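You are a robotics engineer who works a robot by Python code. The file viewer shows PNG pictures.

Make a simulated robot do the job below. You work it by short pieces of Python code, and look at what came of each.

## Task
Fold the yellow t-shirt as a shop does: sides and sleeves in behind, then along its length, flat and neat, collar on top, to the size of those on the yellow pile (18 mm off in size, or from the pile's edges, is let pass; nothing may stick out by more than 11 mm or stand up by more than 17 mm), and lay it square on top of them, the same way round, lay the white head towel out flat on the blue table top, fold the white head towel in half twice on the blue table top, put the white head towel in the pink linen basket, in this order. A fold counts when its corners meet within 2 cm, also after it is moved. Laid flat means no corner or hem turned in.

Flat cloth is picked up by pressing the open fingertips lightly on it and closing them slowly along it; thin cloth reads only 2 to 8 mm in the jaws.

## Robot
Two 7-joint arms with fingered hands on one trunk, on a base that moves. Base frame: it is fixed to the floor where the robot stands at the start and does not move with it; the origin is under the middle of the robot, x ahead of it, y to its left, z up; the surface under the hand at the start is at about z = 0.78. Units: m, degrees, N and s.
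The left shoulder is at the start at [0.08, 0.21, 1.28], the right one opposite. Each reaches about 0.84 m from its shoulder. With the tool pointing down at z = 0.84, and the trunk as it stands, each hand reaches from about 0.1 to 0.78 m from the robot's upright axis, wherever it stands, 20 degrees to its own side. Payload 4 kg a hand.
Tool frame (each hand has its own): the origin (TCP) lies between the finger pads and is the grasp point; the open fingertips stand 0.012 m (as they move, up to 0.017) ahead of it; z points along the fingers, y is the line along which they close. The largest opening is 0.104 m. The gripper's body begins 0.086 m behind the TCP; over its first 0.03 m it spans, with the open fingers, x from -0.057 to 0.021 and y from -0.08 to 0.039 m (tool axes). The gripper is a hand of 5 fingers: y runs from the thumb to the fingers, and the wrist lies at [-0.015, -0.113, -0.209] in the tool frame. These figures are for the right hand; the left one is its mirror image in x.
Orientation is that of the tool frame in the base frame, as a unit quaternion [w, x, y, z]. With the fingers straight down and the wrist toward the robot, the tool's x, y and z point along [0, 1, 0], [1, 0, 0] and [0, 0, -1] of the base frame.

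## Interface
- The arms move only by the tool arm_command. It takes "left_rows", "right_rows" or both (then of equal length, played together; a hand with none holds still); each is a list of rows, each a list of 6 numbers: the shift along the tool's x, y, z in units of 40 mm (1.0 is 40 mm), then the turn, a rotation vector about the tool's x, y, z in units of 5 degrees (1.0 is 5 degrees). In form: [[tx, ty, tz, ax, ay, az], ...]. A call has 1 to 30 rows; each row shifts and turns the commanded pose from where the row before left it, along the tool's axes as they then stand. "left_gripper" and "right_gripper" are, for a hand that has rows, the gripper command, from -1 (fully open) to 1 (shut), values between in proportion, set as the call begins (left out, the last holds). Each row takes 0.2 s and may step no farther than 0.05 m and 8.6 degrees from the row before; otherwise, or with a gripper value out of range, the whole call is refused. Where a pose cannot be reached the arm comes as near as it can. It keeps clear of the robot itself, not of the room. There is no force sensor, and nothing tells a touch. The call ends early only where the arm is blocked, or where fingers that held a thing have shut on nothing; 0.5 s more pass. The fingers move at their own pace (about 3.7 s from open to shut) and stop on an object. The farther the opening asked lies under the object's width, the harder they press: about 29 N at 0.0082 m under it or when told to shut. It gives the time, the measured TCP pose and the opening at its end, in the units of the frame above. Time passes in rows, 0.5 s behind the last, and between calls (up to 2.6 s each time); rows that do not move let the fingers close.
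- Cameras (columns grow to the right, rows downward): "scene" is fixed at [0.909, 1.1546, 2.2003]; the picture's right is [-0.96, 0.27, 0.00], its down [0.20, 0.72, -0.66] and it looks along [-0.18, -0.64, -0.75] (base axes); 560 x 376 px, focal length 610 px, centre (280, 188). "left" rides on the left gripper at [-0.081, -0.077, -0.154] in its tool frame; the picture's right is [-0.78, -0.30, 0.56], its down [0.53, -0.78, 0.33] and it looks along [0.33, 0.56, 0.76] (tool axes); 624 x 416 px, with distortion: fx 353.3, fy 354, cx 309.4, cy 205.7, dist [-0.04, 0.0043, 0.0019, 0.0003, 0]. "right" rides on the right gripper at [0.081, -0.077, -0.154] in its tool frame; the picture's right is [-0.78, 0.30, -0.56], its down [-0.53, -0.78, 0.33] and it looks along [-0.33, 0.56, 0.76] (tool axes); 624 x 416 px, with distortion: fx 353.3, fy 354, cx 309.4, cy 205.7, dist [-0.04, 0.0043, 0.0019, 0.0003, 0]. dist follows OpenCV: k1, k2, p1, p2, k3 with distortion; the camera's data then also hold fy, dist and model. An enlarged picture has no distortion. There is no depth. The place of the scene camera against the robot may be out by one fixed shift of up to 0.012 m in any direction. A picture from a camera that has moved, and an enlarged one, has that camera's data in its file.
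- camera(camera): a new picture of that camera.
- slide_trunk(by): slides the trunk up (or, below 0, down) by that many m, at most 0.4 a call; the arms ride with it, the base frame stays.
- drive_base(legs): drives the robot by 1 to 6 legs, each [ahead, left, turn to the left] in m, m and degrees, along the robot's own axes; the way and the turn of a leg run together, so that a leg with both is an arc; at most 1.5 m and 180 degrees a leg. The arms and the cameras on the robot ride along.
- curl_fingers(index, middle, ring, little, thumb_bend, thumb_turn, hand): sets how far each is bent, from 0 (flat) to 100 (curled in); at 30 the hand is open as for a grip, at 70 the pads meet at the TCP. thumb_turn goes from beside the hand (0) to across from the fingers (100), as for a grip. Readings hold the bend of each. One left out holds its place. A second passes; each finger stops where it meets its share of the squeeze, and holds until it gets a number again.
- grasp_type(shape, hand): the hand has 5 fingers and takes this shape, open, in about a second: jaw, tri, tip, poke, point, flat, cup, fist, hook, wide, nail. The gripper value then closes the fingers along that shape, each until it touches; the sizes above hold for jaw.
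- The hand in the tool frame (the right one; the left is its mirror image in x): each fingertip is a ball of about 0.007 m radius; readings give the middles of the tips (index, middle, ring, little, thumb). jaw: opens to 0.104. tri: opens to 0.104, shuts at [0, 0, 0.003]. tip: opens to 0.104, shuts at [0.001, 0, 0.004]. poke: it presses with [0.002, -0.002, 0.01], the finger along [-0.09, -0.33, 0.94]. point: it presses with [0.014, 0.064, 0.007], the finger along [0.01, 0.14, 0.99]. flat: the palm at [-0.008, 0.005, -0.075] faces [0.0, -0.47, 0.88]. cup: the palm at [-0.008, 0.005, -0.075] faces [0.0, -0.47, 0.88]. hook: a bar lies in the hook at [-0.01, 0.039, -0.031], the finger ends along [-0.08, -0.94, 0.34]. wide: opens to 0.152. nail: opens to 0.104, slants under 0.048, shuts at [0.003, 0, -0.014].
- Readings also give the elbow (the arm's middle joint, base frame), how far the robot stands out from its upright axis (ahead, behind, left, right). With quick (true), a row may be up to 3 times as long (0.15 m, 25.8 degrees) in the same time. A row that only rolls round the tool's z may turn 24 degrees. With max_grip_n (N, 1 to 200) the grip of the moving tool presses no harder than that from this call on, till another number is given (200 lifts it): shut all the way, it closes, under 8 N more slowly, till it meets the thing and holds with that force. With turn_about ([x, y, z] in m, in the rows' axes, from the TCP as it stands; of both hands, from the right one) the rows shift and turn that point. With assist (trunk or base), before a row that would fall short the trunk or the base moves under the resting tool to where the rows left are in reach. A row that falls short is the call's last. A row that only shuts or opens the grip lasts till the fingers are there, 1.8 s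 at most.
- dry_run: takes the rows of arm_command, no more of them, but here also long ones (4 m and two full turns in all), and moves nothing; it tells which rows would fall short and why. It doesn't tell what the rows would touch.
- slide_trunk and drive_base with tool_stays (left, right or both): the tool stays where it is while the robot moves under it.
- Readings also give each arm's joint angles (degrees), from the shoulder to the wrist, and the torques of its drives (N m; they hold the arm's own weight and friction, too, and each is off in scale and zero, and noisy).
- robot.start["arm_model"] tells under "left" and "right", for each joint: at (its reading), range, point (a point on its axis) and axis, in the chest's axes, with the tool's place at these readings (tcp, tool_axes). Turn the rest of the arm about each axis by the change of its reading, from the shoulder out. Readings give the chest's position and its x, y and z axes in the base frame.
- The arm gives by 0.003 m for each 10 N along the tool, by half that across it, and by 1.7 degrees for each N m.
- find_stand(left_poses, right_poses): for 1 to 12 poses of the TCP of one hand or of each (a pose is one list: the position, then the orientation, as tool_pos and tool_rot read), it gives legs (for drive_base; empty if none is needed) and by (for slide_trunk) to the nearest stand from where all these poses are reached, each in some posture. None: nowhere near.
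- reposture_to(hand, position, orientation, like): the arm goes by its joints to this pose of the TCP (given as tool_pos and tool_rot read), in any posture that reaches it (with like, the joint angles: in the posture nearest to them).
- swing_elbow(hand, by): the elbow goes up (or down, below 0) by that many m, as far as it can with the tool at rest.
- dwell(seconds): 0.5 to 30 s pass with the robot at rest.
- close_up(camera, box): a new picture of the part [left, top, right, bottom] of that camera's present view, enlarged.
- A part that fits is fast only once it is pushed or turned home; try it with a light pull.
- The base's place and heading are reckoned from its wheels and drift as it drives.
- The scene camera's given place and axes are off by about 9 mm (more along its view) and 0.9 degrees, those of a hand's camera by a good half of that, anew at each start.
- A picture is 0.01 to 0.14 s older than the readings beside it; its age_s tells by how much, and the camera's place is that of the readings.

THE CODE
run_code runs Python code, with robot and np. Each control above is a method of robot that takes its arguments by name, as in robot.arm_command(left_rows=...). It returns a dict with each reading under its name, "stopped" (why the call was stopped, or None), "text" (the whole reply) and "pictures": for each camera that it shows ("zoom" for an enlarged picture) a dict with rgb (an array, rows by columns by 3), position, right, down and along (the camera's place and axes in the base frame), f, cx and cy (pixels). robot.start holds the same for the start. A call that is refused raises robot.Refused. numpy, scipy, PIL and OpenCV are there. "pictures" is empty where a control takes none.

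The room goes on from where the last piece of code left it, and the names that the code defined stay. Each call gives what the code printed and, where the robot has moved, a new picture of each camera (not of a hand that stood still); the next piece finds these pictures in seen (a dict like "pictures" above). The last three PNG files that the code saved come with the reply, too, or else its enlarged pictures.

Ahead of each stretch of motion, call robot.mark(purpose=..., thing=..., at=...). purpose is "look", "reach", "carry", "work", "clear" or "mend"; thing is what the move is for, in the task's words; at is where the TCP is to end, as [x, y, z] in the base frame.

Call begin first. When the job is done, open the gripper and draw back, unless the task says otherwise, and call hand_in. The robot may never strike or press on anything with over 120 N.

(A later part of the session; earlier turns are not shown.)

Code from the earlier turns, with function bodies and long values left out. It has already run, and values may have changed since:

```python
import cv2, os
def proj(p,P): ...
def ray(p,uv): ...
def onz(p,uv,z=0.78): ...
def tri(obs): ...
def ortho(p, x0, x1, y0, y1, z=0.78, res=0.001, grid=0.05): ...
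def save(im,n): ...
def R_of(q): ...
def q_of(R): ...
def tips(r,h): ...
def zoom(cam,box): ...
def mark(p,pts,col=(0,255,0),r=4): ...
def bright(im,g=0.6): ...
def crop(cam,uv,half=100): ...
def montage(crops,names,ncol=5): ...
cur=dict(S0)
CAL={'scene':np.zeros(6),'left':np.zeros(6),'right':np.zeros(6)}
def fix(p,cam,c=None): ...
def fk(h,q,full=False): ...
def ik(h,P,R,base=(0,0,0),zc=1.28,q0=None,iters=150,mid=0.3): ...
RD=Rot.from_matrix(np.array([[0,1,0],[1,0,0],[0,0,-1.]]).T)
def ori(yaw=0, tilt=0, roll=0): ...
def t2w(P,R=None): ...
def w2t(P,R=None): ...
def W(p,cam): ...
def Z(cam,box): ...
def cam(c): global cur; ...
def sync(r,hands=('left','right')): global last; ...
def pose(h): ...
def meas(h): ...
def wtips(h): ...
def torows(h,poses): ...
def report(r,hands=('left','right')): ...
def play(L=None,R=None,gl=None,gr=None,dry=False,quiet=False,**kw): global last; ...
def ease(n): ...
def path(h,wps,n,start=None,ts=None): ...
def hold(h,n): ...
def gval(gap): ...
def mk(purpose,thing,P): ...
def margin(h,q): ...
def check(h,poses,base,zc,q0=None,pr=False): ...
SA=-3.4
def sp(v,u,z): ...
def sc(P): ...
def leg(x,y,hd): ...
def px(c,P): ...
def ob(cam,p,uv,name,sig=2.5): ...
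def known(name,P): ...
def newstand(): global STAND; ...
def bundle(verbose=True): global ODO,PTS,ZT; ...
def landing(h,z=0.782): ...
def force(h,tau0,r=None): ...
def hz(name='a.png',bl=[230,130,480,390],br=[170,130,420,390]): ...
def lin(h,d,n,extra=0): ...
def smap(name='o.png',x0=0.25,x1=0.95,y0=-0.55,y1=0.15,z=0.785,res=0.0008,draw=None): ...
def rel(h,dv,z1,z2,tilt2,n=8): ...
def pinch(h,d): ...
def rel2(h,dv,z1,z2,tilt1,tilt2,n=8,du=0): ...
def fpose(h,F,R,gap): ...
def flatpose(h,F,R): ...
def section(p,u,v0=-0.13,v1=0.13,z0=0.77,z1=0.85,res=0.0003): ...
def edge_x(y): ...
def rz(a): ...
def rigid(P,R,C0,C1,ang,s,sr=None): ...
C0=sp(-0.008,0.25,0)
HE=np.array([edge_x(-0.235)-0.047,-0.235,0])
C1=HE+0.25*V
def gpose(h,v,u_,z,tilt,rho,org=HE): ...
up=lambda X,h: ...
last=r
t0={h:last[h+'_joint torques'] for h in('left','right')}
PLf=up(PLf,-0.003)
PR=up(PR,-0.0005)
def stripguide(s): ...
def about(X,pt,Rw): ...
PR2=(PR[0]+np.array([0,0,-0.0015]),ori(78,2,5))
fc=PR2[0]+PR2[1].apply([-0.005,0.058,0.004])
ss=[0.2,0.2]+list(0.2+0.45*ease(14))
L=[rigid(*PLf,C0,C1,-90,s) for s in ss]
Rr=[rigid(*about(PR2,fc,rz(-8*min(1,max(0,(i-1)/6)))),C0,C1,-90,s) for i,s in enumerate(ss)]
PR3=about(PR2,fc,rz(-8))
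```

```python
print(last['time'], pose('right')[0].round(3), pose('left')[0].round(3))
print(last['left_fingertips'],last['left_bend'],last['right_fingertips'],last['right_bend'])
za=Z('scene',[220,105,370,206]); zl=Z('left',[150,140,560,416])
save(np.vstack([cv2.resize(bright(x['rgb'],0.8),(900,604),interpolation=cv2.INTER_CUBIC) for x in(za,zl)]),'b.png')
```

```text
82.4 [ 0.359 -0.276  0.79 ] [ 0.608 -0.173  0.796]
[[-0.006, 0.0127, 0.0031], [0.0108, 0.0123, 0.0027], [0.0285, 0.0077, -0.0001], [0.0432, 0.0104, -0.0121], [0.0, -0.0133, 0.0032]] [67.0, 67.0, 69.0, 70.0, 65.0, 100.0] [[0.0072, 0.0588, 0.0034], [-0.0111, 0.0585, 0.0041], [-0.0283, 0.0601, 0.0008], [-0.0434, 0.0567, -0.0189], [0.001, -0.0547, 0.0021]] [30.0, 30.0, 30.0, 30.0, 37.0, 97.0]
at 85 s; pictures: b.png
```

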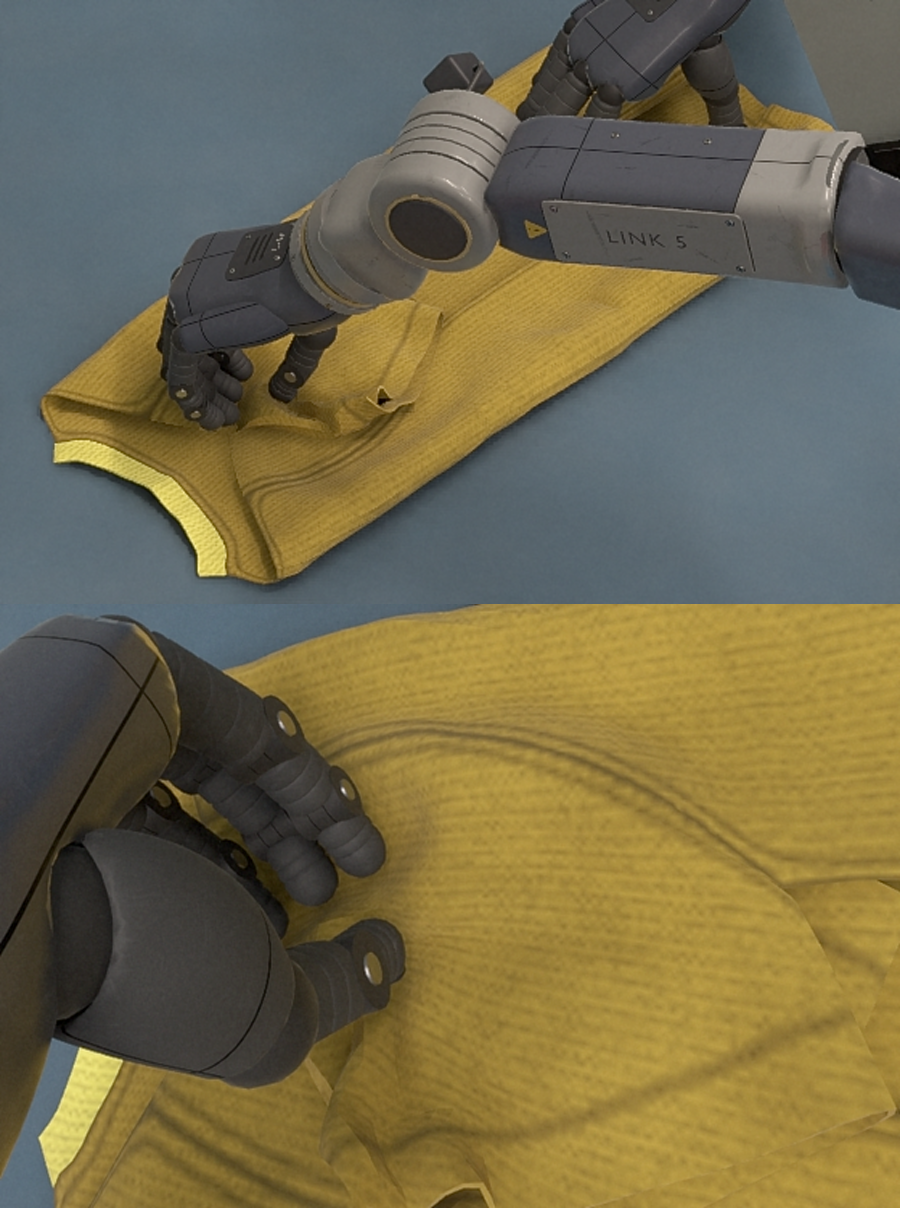

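```python
PLf=up(PLf,0.001); PR3=up(PR3,0.0005)
ss=list(0.65+0.35*ease(12))
L=[rigid(*PLf,C0,C1,-90,s) for s in ss]; Rr=[rigid(*PR3,C0,C1,-90,s) for s in ss]
d=play(L,Rr,dry=True)
r=play(L,Rr); print([round(float(x[2]),4) for x in wtips('right')])
_=smap(draw=stripguide(1),x0=0.1,x1=0.8,y0=-0.55,y1=0.1)
```

```text
every row is in reach
left fingertips at the last pose, as now bent (base frame): [[0.569, -0.275, 0.795], [0.583, -0.268, 0.793], [0.597, -0.257, 0.795], [0.612, -0.252, 0.805], [0.563, -0.25, 0.794]]
right fingertips at the last pose, as now bent (base frame): [[0.361, -0.234, 0.79], [0.355, -0.251, 0.788], [0.349, -0.268, 0.79], [0.34, -0.282, 0.808], [0.25, -0.201, 0.787]]
t 90.2 stopped None base [-0.036, -0.237, -3.4] chest z 1.1897
left [ 0.5698 -0.2654  0.7975] err mm [0.2 0.4 0.5] deg 0.1 gap 0.0139 q [14, 65, -82, 46, 94, -50, -40] elb [0.32 0.04 1.06]
right [ 0.3031 -0.2245  0.7923] err mm [-0.9 -0.3  1.8] deg 0.3 gap 0.0941 q [11, 17, -86, 104, -23, -101, 88] elb [ 0.11 -0.49  0.9 ]
[0.7914, 0.7892, 0.7912, 0.8094, 0.7889]
at 90 s; pictures: scene, right, left, o.png
```

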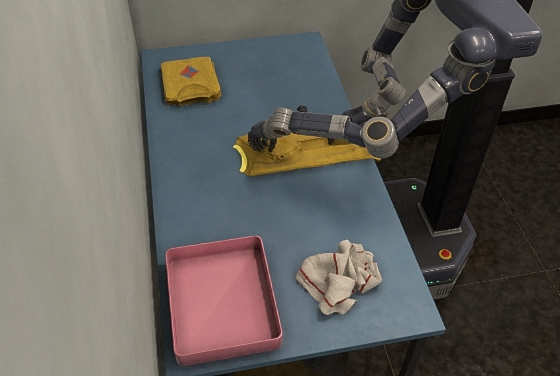

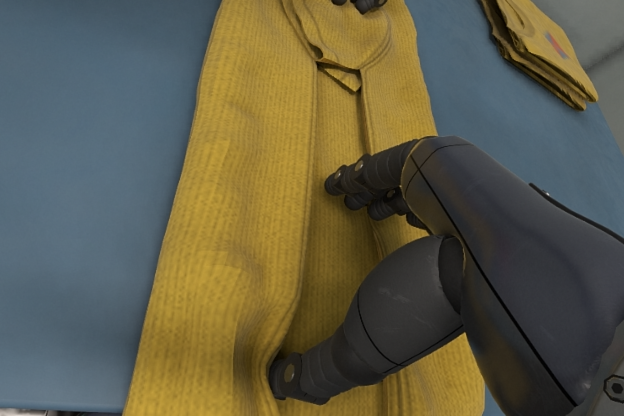

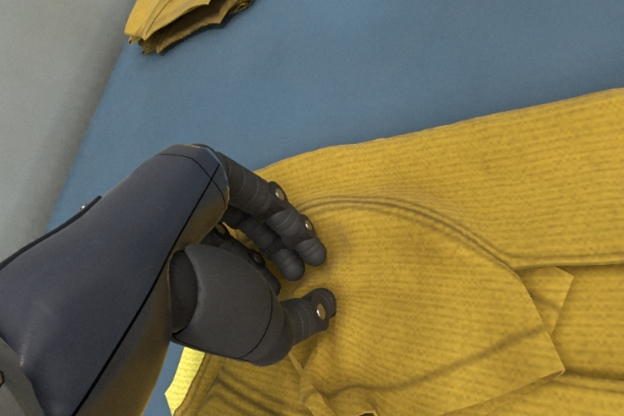

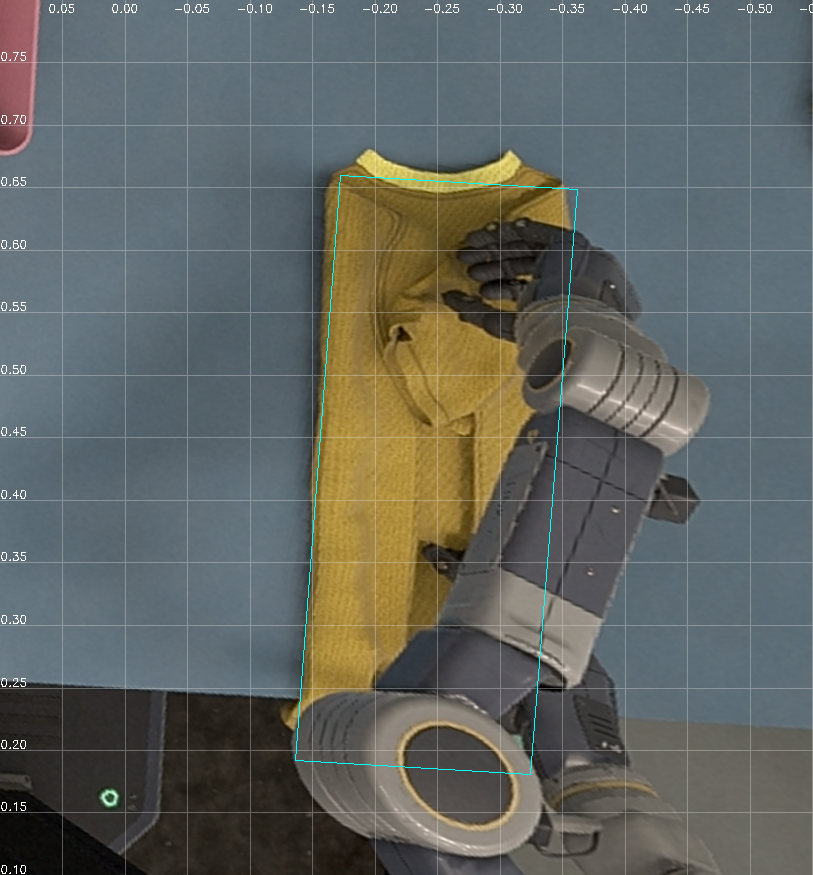

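```python
mk('reach','yellow t-shirt hem at the table edge',HE+np.array([-0.04,0,0.86]))
Pl,Rl=pose('left'); Pr,Rr_=pose('right')
L=path('left',[(Pl+[0,0,0.035],Rl),(np.array([0.55,-0.17,0.89]),ori(SA-15,10))],11)
Rr=path('right',[(Pr+[0,0,0.035],Rr_),(np.array([0.45,-0.33,0.89]),ori(SA+5,10))],11)
d=play(L,Rr,dry=True)
r=play(L,Rr,gval(0.06),gval(0.07))
r=robot.drive_base(legs=[leg(-0.42,-0.20,SA)]); sync(r); newstand(); report(r)
_=smap(draw=stripguide(1),x0=0.1,x1=0.8,y0=-0.5,y1=0.0,res=0.0007)
```

```text
every row is in reach
left fingertips at the last pose, as now bent (base frame): [[0.558, -0.176, 0.89], [0.564, -0.16, 0.889], [0.565, -0.142, 0.892], [0.569, -0.128, 0.904], [0.536, -0.162, 0.885]]
right fingertips at the last pose, as now bent (base frame): [[0.507, -0.318, 0.898], [0.507, -0.336, 0.897], [0.508, -0.353, 0.901], [0.502, -0.368, 0.92], [0.394, -0.328, 0.879]]
t 93.4 stopped None base [-0.036, -0.237, -3.4] chest z 1.1891
left [ 0.5496 -0.1697  0.8907] err mm [-0.4  0.3  0.7] deg 0.3 gap 0.059 q [41, 69, -94, 95, 34, -54, 53] elb [0.27 0.16 1.08]
right [ 0.4491 -0.3305  0.8905] err mm [-0.9 -0.5  0.5] deg 0.1 gap 0.0718 q [36, 36, -80, 112, 3, -83, 48] elb [ 0.16 -0.57  0.94]
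t 95.7 stopped None base [-0.419, -0.1933, -3.6] chest z 1.1891
left [ 0.1672 -0.1317  0.8918] err mm [0. 0. 0.] deg 0.0 gap 0.059 q [41, 69, -94, 94, 33, -53, 53] elb [-0.11  0.2   1.08]
right [ 0.0654 -0.2915  0.8915] err mm [0. 0. 0.] deg 0.0 gap 0.0718 q [36, 36, -80, 111, 3, -82, 48] elb [-0.23 -0.54  0.95]
at 96 s; pictures: scene, right, left, o.png
```

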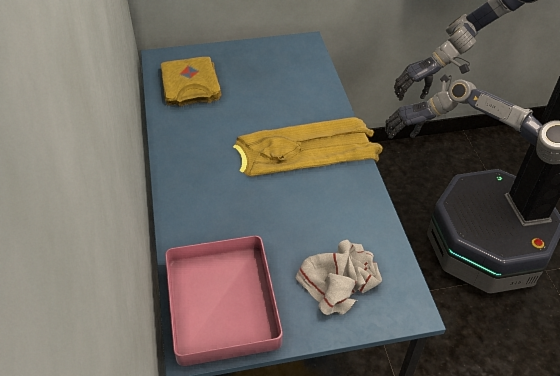

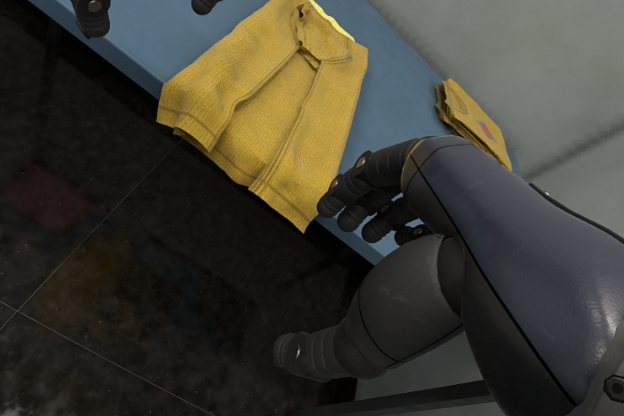

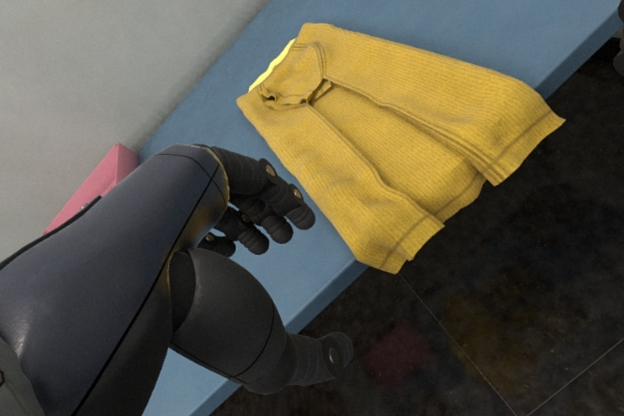

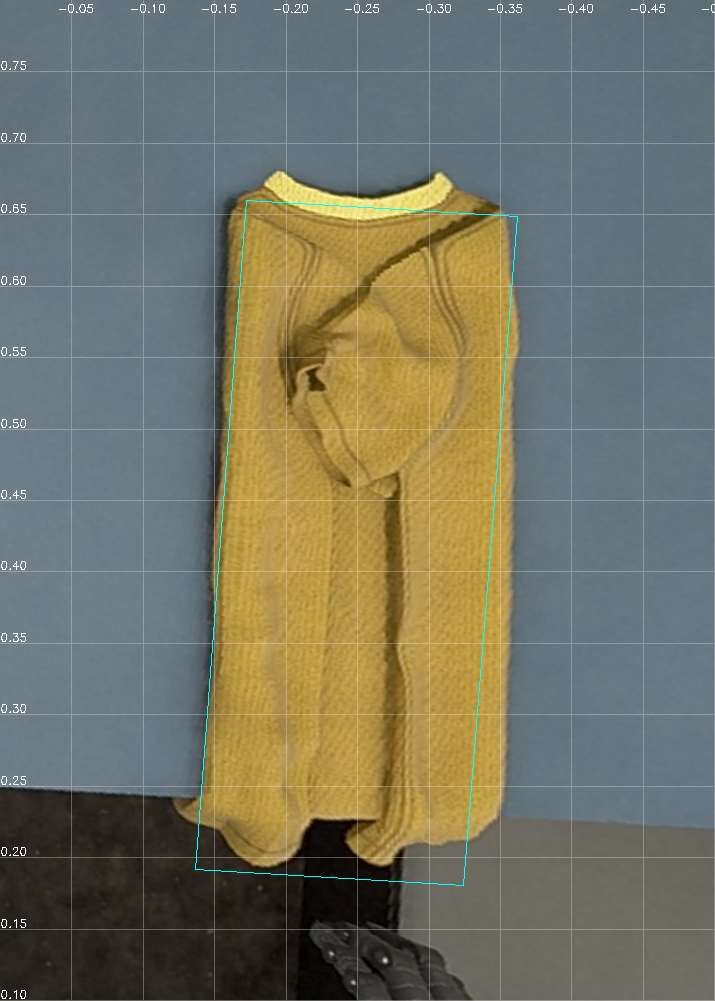

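```python
for c in('scene','left','right'): cam(c)
zlr=zoom('left',[330,90,590,285]); zrr=zoom('right',[130,70,350,245]); zsr=zoom('scene',[330,95,430,170])
save(np.vstack([bright(zlr['rgb'],0.7),bright(zrr['rgb'],0.7),cv2.copyMakeBorder(bright(zsr['rgb'],0.7),0,0,0,64,0)]),'a.png')
L3=[('right','pTF',px('right',PTS['pTF'])),('right','pTN',px('right',PTS['pTN'])),('scene','r4',px('scene',wtips('right')[4])),('scene','l4',px('scene',wtips('left')[4])),('scene','l3',px('scene',wtips('left')[3]))]
C3=[crop(c,uv) for c,n,uv in L3]
save(montage(C3,[c[0]+':'+n for c,n,uv in L3]),'m.png')
zb=Z('scene',[225,115,318,178]); zl2=Z('left',[225,15,365,125])
save(np.vstack([cv2.resize(bright(x['rgb'],0.9),(840,560),interpolation=cv2.INTER_CUBIC) for x in(zb,zl2)]),'b.png')
```

```text
at 96 s; pictures: a.png, m.png, b.png
```

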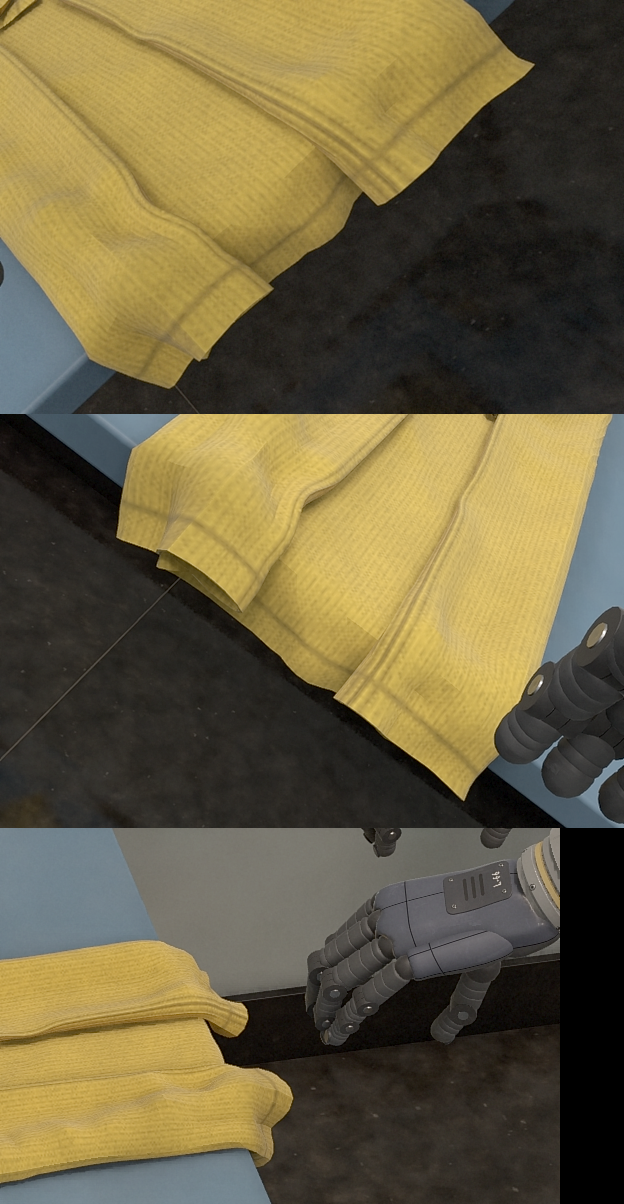

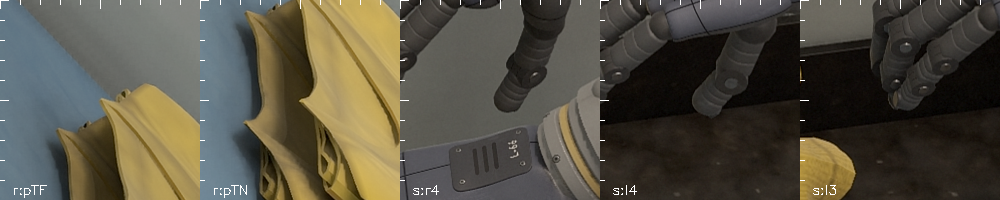

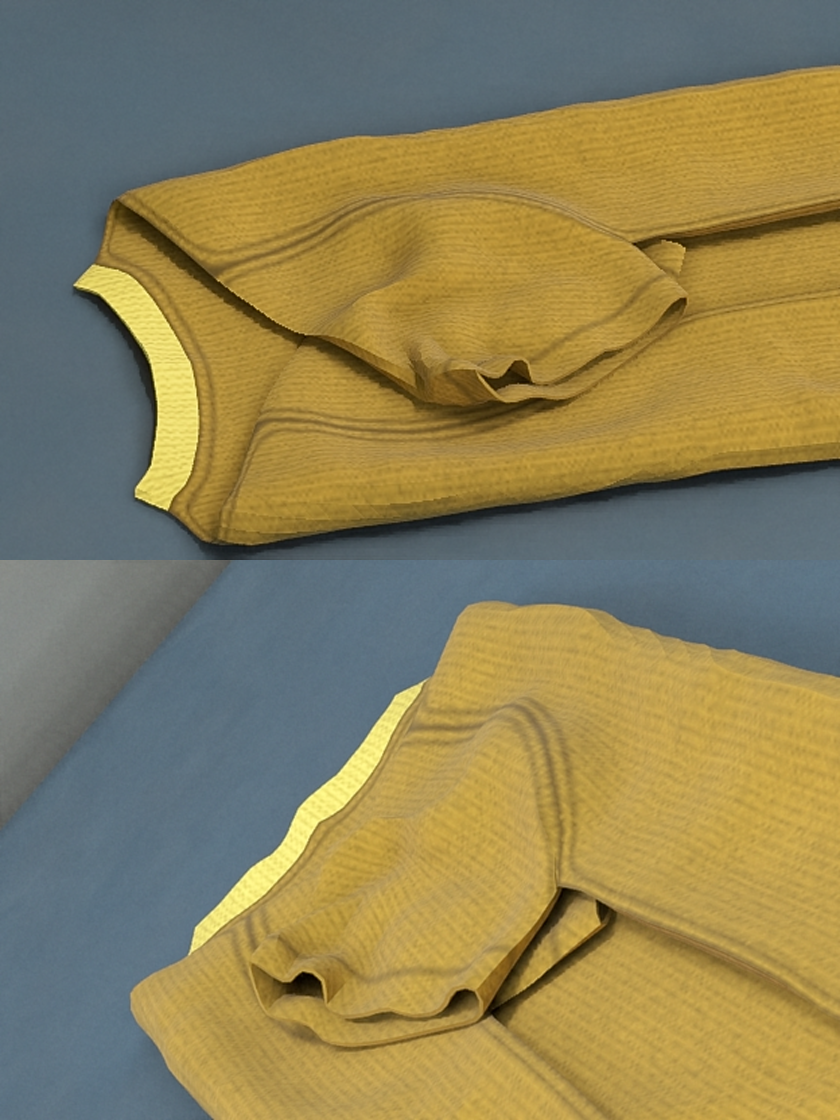

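```python
ob('right',C3[0],(102,99),'pTF',3); ob('right',C3[0],(58,128),'pLF',3); ob('right',C3[1],(100,101),'pTN',3); ob('right',C3[1],(45,123),'pLN',3)
known('r4c',tips(last,'right')[4]); known('l4c',tips(last,'left')[4])
ob('scene',C3[2],(108,98),'r4c',2); ob('scene',C3[3],(108,102),'l4c',2)
for n,a_,b_ in[('hR',(534,66),(465,386)),('hFR',(378,205),(334,284)),('hFL',(272,290),(241,197)),('hL',(172,388),(117,124))]:
    ob('left',zlr,a_,n,3); ob('right',zrr,b_,n,3)
ob('scene',zsr,(268,1165-828),'hL',4)
bundle(False)
def tc(P): # table-edge coords: e = distance onto the table, y
    return np.array([(P[0]-edge_x(P[1]))*0.9983,P[1],P[2]])
for n in('hR','hFR','hFL','hL'): print(n,PTS[n].round(4),tc(PTS[n]).round(4))
print(CAL)
zl_=W(zlr,'left'); zr_=W(zrr,'right')
ed=[[edge_x(y),y,0.779] for y in np.arange(-0.42,-0.05,0.02)]
save(np.vstack([bright(mark(W(cur['left'],'left'),ed,r=1),0.7),bright(mark(W(cur['right'],'right'),ed,r=1),0.7)]),'a.png')
zb=Z('scene',[225,115,318,178])
for n,uv in[('colR',(74,287)),('colL',(135,492)),('shR',(112,210)),('shL',(210,543))]: print(n,onz(zb,np.array(uv)/1.5,0.784).round(4))
```

```text
ODO [-2.  -1.2 -1.5] ZT 0.7789 0.0016 cost 16.3 71
[]
hR [ 0.1958 -0.3382  0.7622] [-0.0308 -0.3382  0.7622]
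hFR [ 0.1987 -0.2616  0.7668] [-0.0324 -0.2616  0.7668]
hFL [ 0.1982 -0.2095  0.7789] [-0.0359 -0.2095  0.7789]
hL [ 0.2177 -0.1528  0.7513] [-0.0198 -0.1528  0.7513]
{'scene': array([ 0.00211223, -0.00433113, -0.00539813,  0.01033336, -0.00792762, -0.01837525]), 'left': array([-0.00137693, -0.00317048, -0.00089994,  0.00509271,  0.00216192,  0.00004866]), 'right': array([-0.00224062,  0.00034669, -0.00256897,  0.00408906, -0.00986569,  0.00272473])}
colR [ 0.679  -0.3076  0.784 ]
colL [ 0.6792 -0.1979  0.784 ]
shR [ 0.6565 -0.3452  0.784 ]
shL [ 0.6585 -0.1665  0.784 ]
at 96 s; pictures: a.png
```

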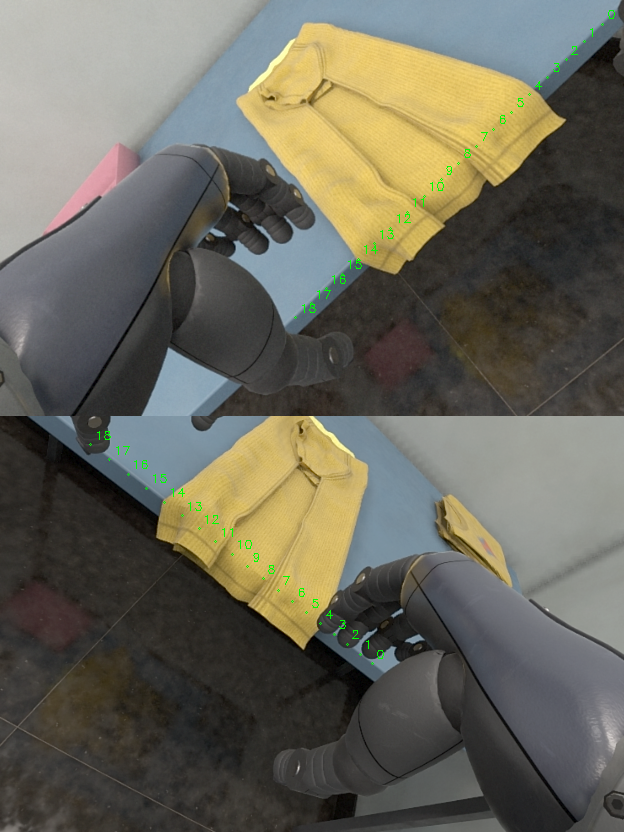

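```python
ZT=0.779
def epos(e,y,z): return np.array([edge_x(y)+e/0.9983,y,z])
def gori(h,tilt,rho,yaw=SA): return ori(yaw,tilt,(-rho if h=='left' else rho))
def tpose(T,R,gap): return (np.array(T)-R.apply([0,-(gap/2+0.007),0.003]),R)  # by thumb tip centre
YL,YR=-0.172,-0.321; GG=0.066
RgL,RgR=gori('left',78,22),gori('right',78,22)
preL=tpose(epos(-0.065,YL+0.01,0.733),RgL,GG); preR=tpose(epos(-0.065,YR-0.004,0.733),RgR,GG)
b=last['robot x, y, heading']
for h,X in(('left',preL),('right',preR)):
    print(ik(h,*up(X,0.09),b,1.19,last[h+'_joint angles']))
mk('reach','yellow t-shirt hem at the table edge',preL[0])
L=path('left',[(np.array([0.15,-0.145,0.875]),gori('left',45,15)),up(preL,0.09)],14)
Rr=path('right',[(np.array([0.12,-0.315,0.875]),gori('right',45,15)),up(preR,0.09)],14)
d=play(L,Rr,dry=True)
check('left',L[::2],b,1.19,np.array(last['left_joint angles']),pr=True)
```

```text
(array([106.        , -23.1297791 , -90.00966108,  60.08758595, -58.63362921,  60.41126815,  36.76160147]), np.float64(0.08274013931747419), np.float64(8.560312406042888), array([-0.32222787, -0.10713412,  0.91433723]))
(array([106.        , -20.90780238, -90.11395808,  61.56662476, -59.92274729,  61.73445989,  41.15341161]), np.float64(0.10352556531440917), np.float64(10.826037280423392), array([-0.33731559, -0.29928869,  0.91016389]))
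every row is in reach
left fingertips at the last pose, as now bent (base frame): [[0.19, -0.168, 0.898], [0.197, -0.152, 0.896], [0.2, -0.136, 0.896], [0.197, -0.117, 0.9], [0.176, -0.161, 0.824]]
right fingertips at the last pose, as now bent (base frame): [[0.183, -0.319, 0.903], [0.188, -0.335, 0.901], [0.19, -0.352, 0.901], [0.183, -0.37, 0.904], [0.167, -0.323, 0.819]]
   left [ 0.161 -0.131  0.891] [ 42.  58. -87.  95.  26. -56.  46.] 0.0 [-0.14  0.19  1.03]
   left [ 0.156 -0.134  0.886] [ 47.  43. -85.  99.  11. -51.  43.] 0.0 [-0.19  0.17  0.97]
   left [ 0.151 -0.139  0.881] [ 57.  24. -85. 100.  -6. -37.  39.] 0.0 [-0.27  0.12  0.92]
   left [ 0.15  -0.145  0.875] [ 76.  12. -99.  96. -36. -17.  59.] 0.0 [-0.33  0.08  0.9 ]
   left [ 0.154 -0.151  0.87 ] [  78.   14. -104.   86.   56.   17.  -33.] 0.0 [-0.33  0.09  0.9 ]
   left [ 0.164 -0.156  0.866] [ 61.  18. -95.  73.  38.  35. -12.] 0.0 [-0.3  0.1  0.9]
   left [ 0.174 -0.16   0.863] [ 46.  19. -81.  62.  30.  48.  -4.] 0.0 [-0.27  0.09  0.91]
at 96 s; pictures: scene
```

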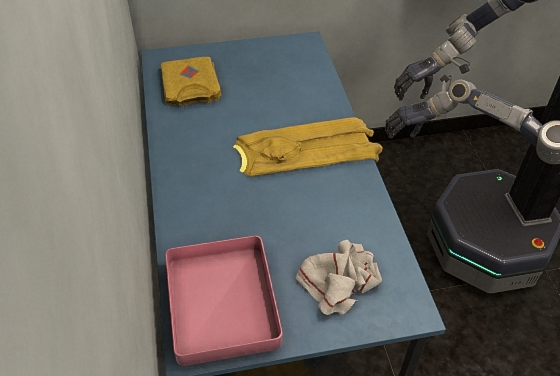

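```python
r=play(L,Rr,gval(GG),gval(GG))
r=robot.slide_trunk(by=-0.09); sync(r); report(r)
for h in('left','right'): print([tc(x).round(3).tolist() for x in wtips(h)])
for c in('left','right'): cam(c)
_=hz(bl=[200,90,560,330],br=[64,90,424,330])
```

```text
t 103.8 stopped None base [-0.4191, -0.1933, -3.6] chest z 1.1891
left [ 0.1793 -0.1613  0.862 ] err mm [ 1.7 -0.1 -0.7] deg 0.2 gap 0.0653 q [-34, 10, 32, 59, -23, 51, 22] elb [-0.3  -0.02  0.89]
right [ 0.1693 -0.3274  0.8613] err mm [ 1.5 -1.  -1.4] deg 0.3 gap 0.0662 q [-43, 11, 51, 59, -35, 54, 31] elb [-0.32 -0.37  0.89]
t 105.5 stopped None base [-0.419, -0.1933, -3.6] chest z 1.0992
left [ 0.1783 -0.1618  0.772 ] err mm [0. 0. 0.] deg 0.0 gap 0.0653 q [-34, 9, 32, 59, -22, 51, 22] elb [-0.3  -0.02  0.8 ]
right [ 0.1686 -0.327   0.772 ] err mm [0. 0. 0.] deg 0.0 gap 0.0662 q [-44, 12, 52, 59, -36, 54, 32] elb [-0.32 -0.37  0.8 ]
[[-0.048, -0.17, 0.81], [-0.042, -0.155, 0.81], [-0.04, -0.139, 0.81], [-0.045, -0.12, 0.813], [-0.064, -0.163, 0.732]]
[[-0.048, -0.321, 0.81], [-0.042, -0.337, 0.809], [-0.039, -0.355, 0.81], [-0.045, -0.372, 0.813], [-0.064, -0.325, 0.731]]
at 106 s; pictures: scene, right, left, a.png
```

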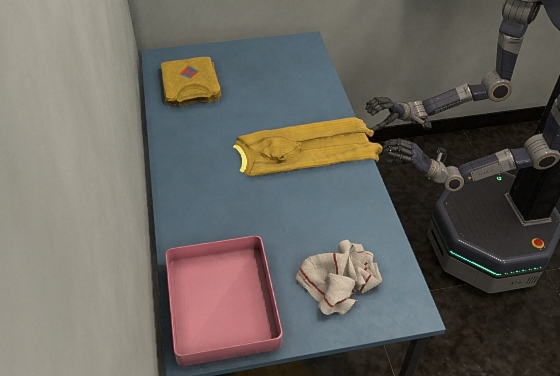

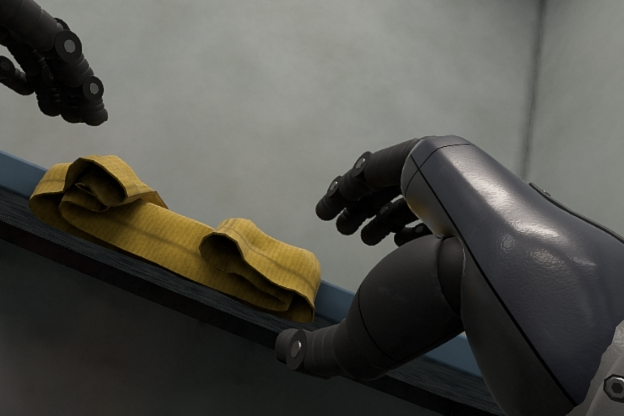

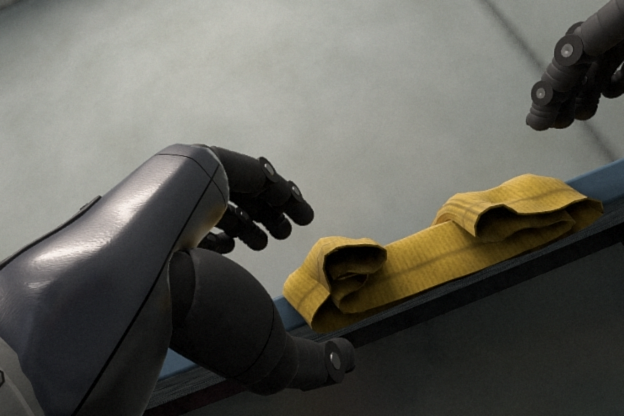

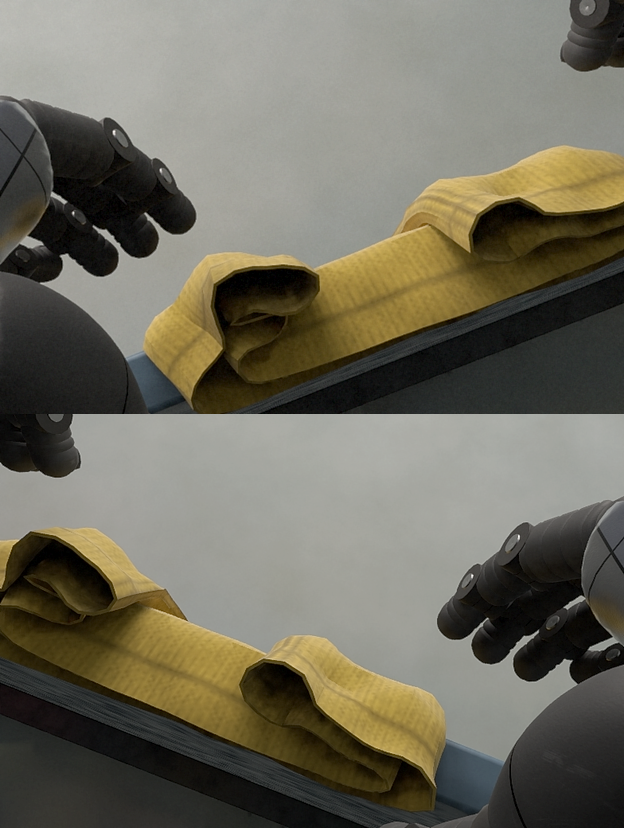

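```python
zl=Z('left',[270,230,420,345]); zr=Z('right',[190,210,345,335])
save(np.vstack([bright(zl['rgb'],0.5),bright(zr['rgb'],0.5)]),'a.png')
def hang(p,uv,Ls=0.038):
    d=ray(p,uv); ts=np.arange(0.1,0.4,0.0003); P=p['position']+ts[:,None]*d
    e=(P[:,0]-edge_x(P[:,1])); r=np.hypot(e,P[:,2]-0.781); i=np.where((r<Ls)&(e<0.02))[0]
    return tc(P[i[0]]).round(4) if len(i) else None
print(tc(zl['position']),tc(zr['position']))
```

```text
[-0.24639902 -0.16725785  0.73547869] [-0.24588539 -0.29591226  0.7304019 ]
at 106 s; pictures: a.png
```

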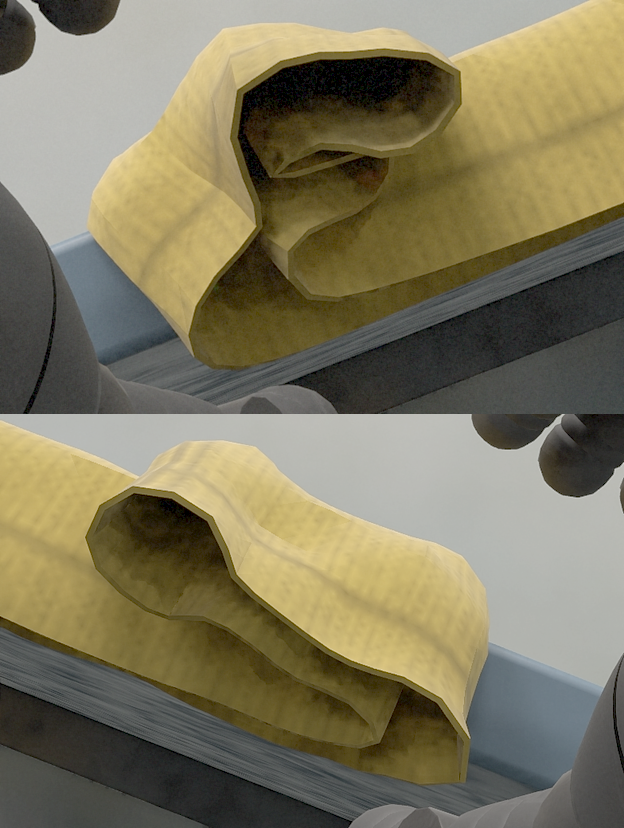

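```python
def one(p,uv,e):
    d=ray(p,uv); n=np.array([1,-0.059,0]); t=(0.2466+e-p['position']@n)/(d@n); return tc(p['position']+t*d).round(4)
for uv in[(195,358),(225,368),(280,356),(350,330),(450,293),(620,216)]: print('L',uv,one(zl,uv,-0.005),one(zl,uv,-0.015))
for uv in[(464,369),(420,367),(350,347),(250,314),(100,255),(0,215)]: print('R',uv,one(zr,uv,-0.005),one(zr,uv,-0.015))
print('table top/bottom',one(zl,(70,238),0),one(zl,(110,358),0),one(zr,(550,250),0),one(zr,(550,378),0))
print('apron top',[one(zl,(500,305),e) for e in(0.03,0.05,0.07)],'bottom',[one(zl,(550,362),e) for e in(0.03,0.05,0.07)])
X,e=tri([(zl,(193,350)),(cam('right'),(29,203))]); print(tc(X),e)
X,e=tri([(zr,(467,325)),(cam('left'),(602,207))]); print(tc(X),e)
```

```text
L (195, 358) [-0.005  -0.1492  0.7506] [-0.015  -0.15    0.7499]
L (225, 368) [-0.005  -0.1538  0.7471] [-0.015  -0.1543  0.7466]
L (280, 356) [-0.005  -0.1639  0.7455] [-0.015  -0.164   0.7451]
L (350, 330) [-0.005  -0.1773  0.7452] [-0.015  -0.1769  0.7448]
L (450, 293) [-0.005  -0.1965  0.7448] [-0.015  -0.1952  0.7444]
L (620, 216) [-0.005  -0.2299  0.7463] [-0.015  -0.2273  0.7459]
R (464, 369) [-0.005  -0.3442  0.7507] [-0.015  -0.3422  0.7498]
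R (420, 367) [-0.005  -0.3357  0.748 ] [-0.015  -0.3341  0.7472]
R (350, 347) [-0.005  -0.3214  0.7467] [-0.015  -0.3203  0.746 ]
R (250, 314) [-0.005  -0.3006  0.7457] [-0.015  -0.3004  0.745 ]
R (100, 255) [-0.005  -0.269   0.7458] [-0.015  -0.2701  0.7451]
R (0, 215) [-0.005  -0.2479  0.746 ] [-0.015  -0.2499  0.7453]
table top/bottom [ 0.     -0.1335  0.7801] [ 0.     -0.1337  0.7565] [ 0.     -0.3545  0.7801] [ 0.     -0.3625  0.7556]
apron top [array([ 0.0299, -0.2091,  0.7405]), array([ 0.0499, -0.2121,  0.7408]), array([ 0.0699, -0.2151,  0.7412])] bottom [array([ 0.0299, -0.2136,  0.7271]), array([ 0.0499, -0.2169,  0.7265]), array([ 0.0699, -0.2202,  0.7259])]
[-0.02259835 -0.15069108  0.75161608] [0.0008315416351515801, 0.0008315416351514761]
[-0.03064453 -0.33683371  0.75380136] [0.001983121847528209, 0.0019831218475281705]
at 106 s; pictures: none, as the robot has not moved
```

```python
YL,YR=-0.179,-0.317
mk('reach','yellow t-shirt hem: thumbs under it',tpose(epos(-0.013,YL,0.789),RgL,GG)[0])
def scoop(h,y,R,pts,n1,n2):
    a=path(h,[tpose(epos(pts[0][0],y,pts[0][1]),R,GG)],n1)
    return a+path(h,[tpose(epos(e,y,z),R,GG) for e,z in pts[1:]],n2,start=a[-1])
pts=[(-0.003,0.735),(-0.005,0.741),(-0.017,0.749),(-0.024,0.762),(-0.025,0.776),(-0.019,0.786),(-0.013,0.789)]
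L=scoop('left',YL,RgL,pts,7,12); Rr=scoop('right',YR,RgR,pts,7,12)
d=play(L,Rr,dry=True)
r=play(L,Rr)
for h in('left','right'): print([tc(x).round(3).tolist() for x in wtips(h)])
_=hz(bl=[200,170,560,410],br=[64,170,424,410])
za=Z('scene',[330,105,423,168]); save(cv2.resize(bright(za['rgb'],0.7),(840,560),interpolation=cv2.INTER_CUBIC),'b.png')
```

```text
every row is in reach
left fingertips at the last pose, as now bent (base frame): [[0.24, -0.184, 0.866], [0.248, -0.168, 0.866], [0.251, -0.152, 0.865], [0.247, -0.134, 0.869], [0.225, -0.177, 0.788]]
right fingertips at the last pose, as now bent (base frame): [[0.234, -0.309, 0.867], [0.239, -0.325, 0.866], [0.241, -0.343, 0.866], [0.234, -0.361, 0.87], [0.218, -0.315, 0.788]]
t 110.3 stopped None base [-0.4191, -0.1933, -3.6] chest z 1.0992
left [ 0.2285 -0.1785  0.828 ] err mm [-0.2 -0.3 -0.7] deg 0.2 gap 0.0653 q [-29, 17, 28, 61, -29, 42, 28] elb [-0.27 -0.04  0.81]
right [ 0.2208 -0.3173  0.8286] err mm [ 0.4  1.2 -0.1] deg 0.1 gap 0.0662 q [-36, 20, 46, 62, -45, 46, 38] elb [-0.28 -0.35  0.81]
[[0.003, -0.186, 0.866], [0.009, -0.171, 0.866], [0.011, -0.155, 0.866], [0.006, -0.137, 0.869], [-0.013, -0.18, 0.788]]
[[0.003, -0.311, 0.867], [0.009, -0.327, 0.866], [0.013, -0.345, 0.866], [0.006, -0.363, 0.87], [-0.013, -0.315, 0.787]]
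at 110 s; pictures: scene, right, left, a.png, b.png
```

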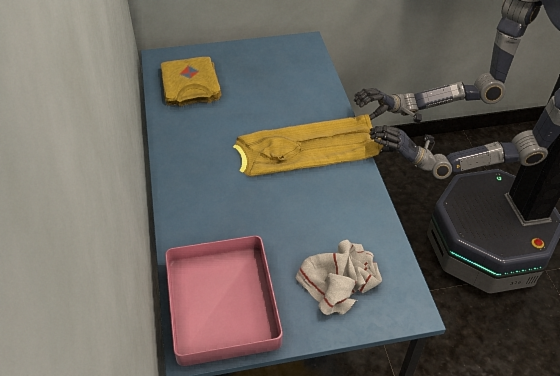

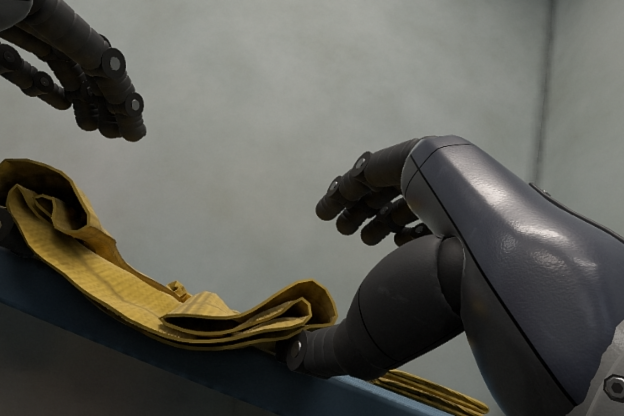

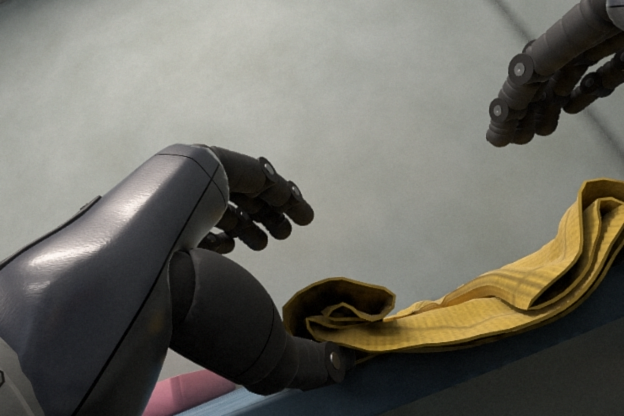

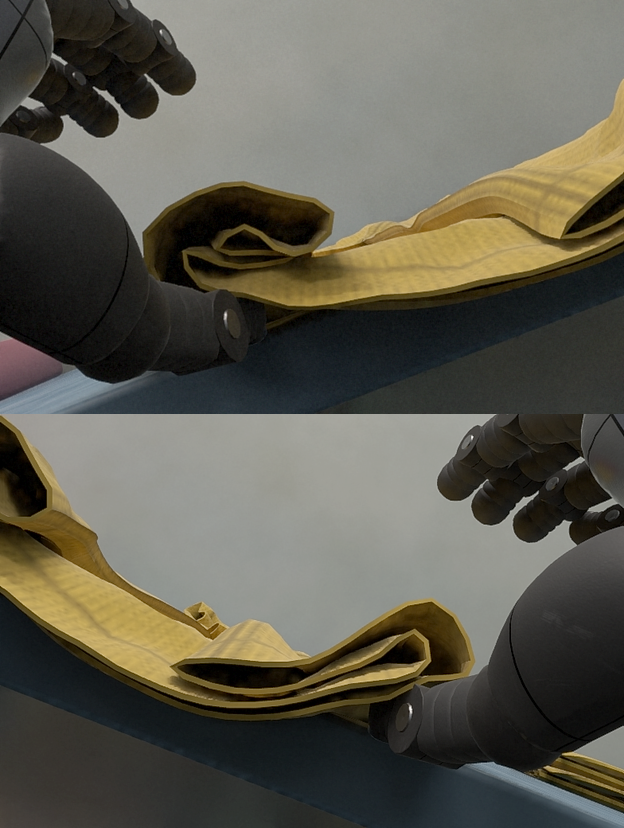

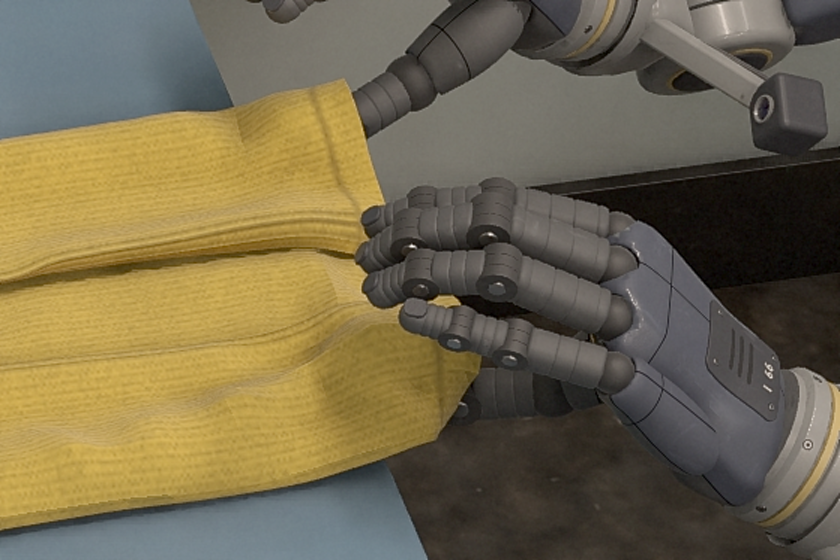

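```python
mk('work','yellow t-shirt hem: grip',pose('left')[0]-0.028*pose('left')[1].apply([0,1,0]))
def closey(h,d,n,extra=2):
    P,R=pose(h); y=R.apply([0,1,0]); return [(P-d*y*min(1,(i+1.5)/n),R) for i in range(n+extra)]
r=play(closey('left',0.028,11),closey('right',0.028,11),1,1,max_grip_n=9)
for h in('left','right'): print(r[h+'_fingertips'],r[h+'_bend'],[tc(x).round(3).tolist() for x in wtips(h)])
_=hz(bl=[200,170,560,410],br=[64,170,424,410])
za=Z('scene',[330,105,423,168]); save(cv2.resize(bright(za['rgb'],0.7),(840,560),interpolation=cv2.INTER_CUBIC),'b.png')
```

```text
t 113.4 stopped None base [-0.4191, -0.1933, -3.6] chest z 1.0992
left [ 0.2236 -0.1779  0.801 ] err mm [ 0.7 -0.  -0.3] deg 0.2 gap 0.0 q [-29, 17, 29, 56, -28, 47, 25] elb [-0.27 -0.04  0.81]
right [ 0.2153 -0.317   0.8015] err mm [0.7 1.1 0.2] deg 0.2 gap 0.0 q [-37, 20, 49, 56, -44, 51, 35] elb [-0.28 -0.35  0.81]
[[-0.0067, 0.0031, 0.0043], [0.0107, 0.0031, 0.0038], [0.0269, -0.0004, 0.0011], [0.0432, 0.0424, -0.012], [-0.0003, -0.0139, 0.0046]] [69.0, 71.0, 72.0, 44.0, 69.0, 100.0] [[-0.01, -0.186, 0.804], [-0.004, -0.17, 0.802], [-0.002, -0.154, 0.798], [0.001, -0.134, 0.842], [-0.011, -0.18, 0.787]]
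[[0.0057, 0.0023, 0.0037], [-0.0121, -0.0009, 0.0041], [-0.0283, 0.0009, 0.0003], [-0.043, 0.0021, -0.0126], [-0.0006, -0.0115, 0.005]] [69.0, 72.0, 72.0, 72.0, 70.0, 100.0] [[-0.011, -0.31, 0.803], [-0.005, -0.327, 0.799], [-0.002, -0.344, 0.8], [-0.008, -0.362, 0.803], [-0.01, -0.316, 0.789]]
at 113 s; pictures: scene, right, left, a.png, b.png
```

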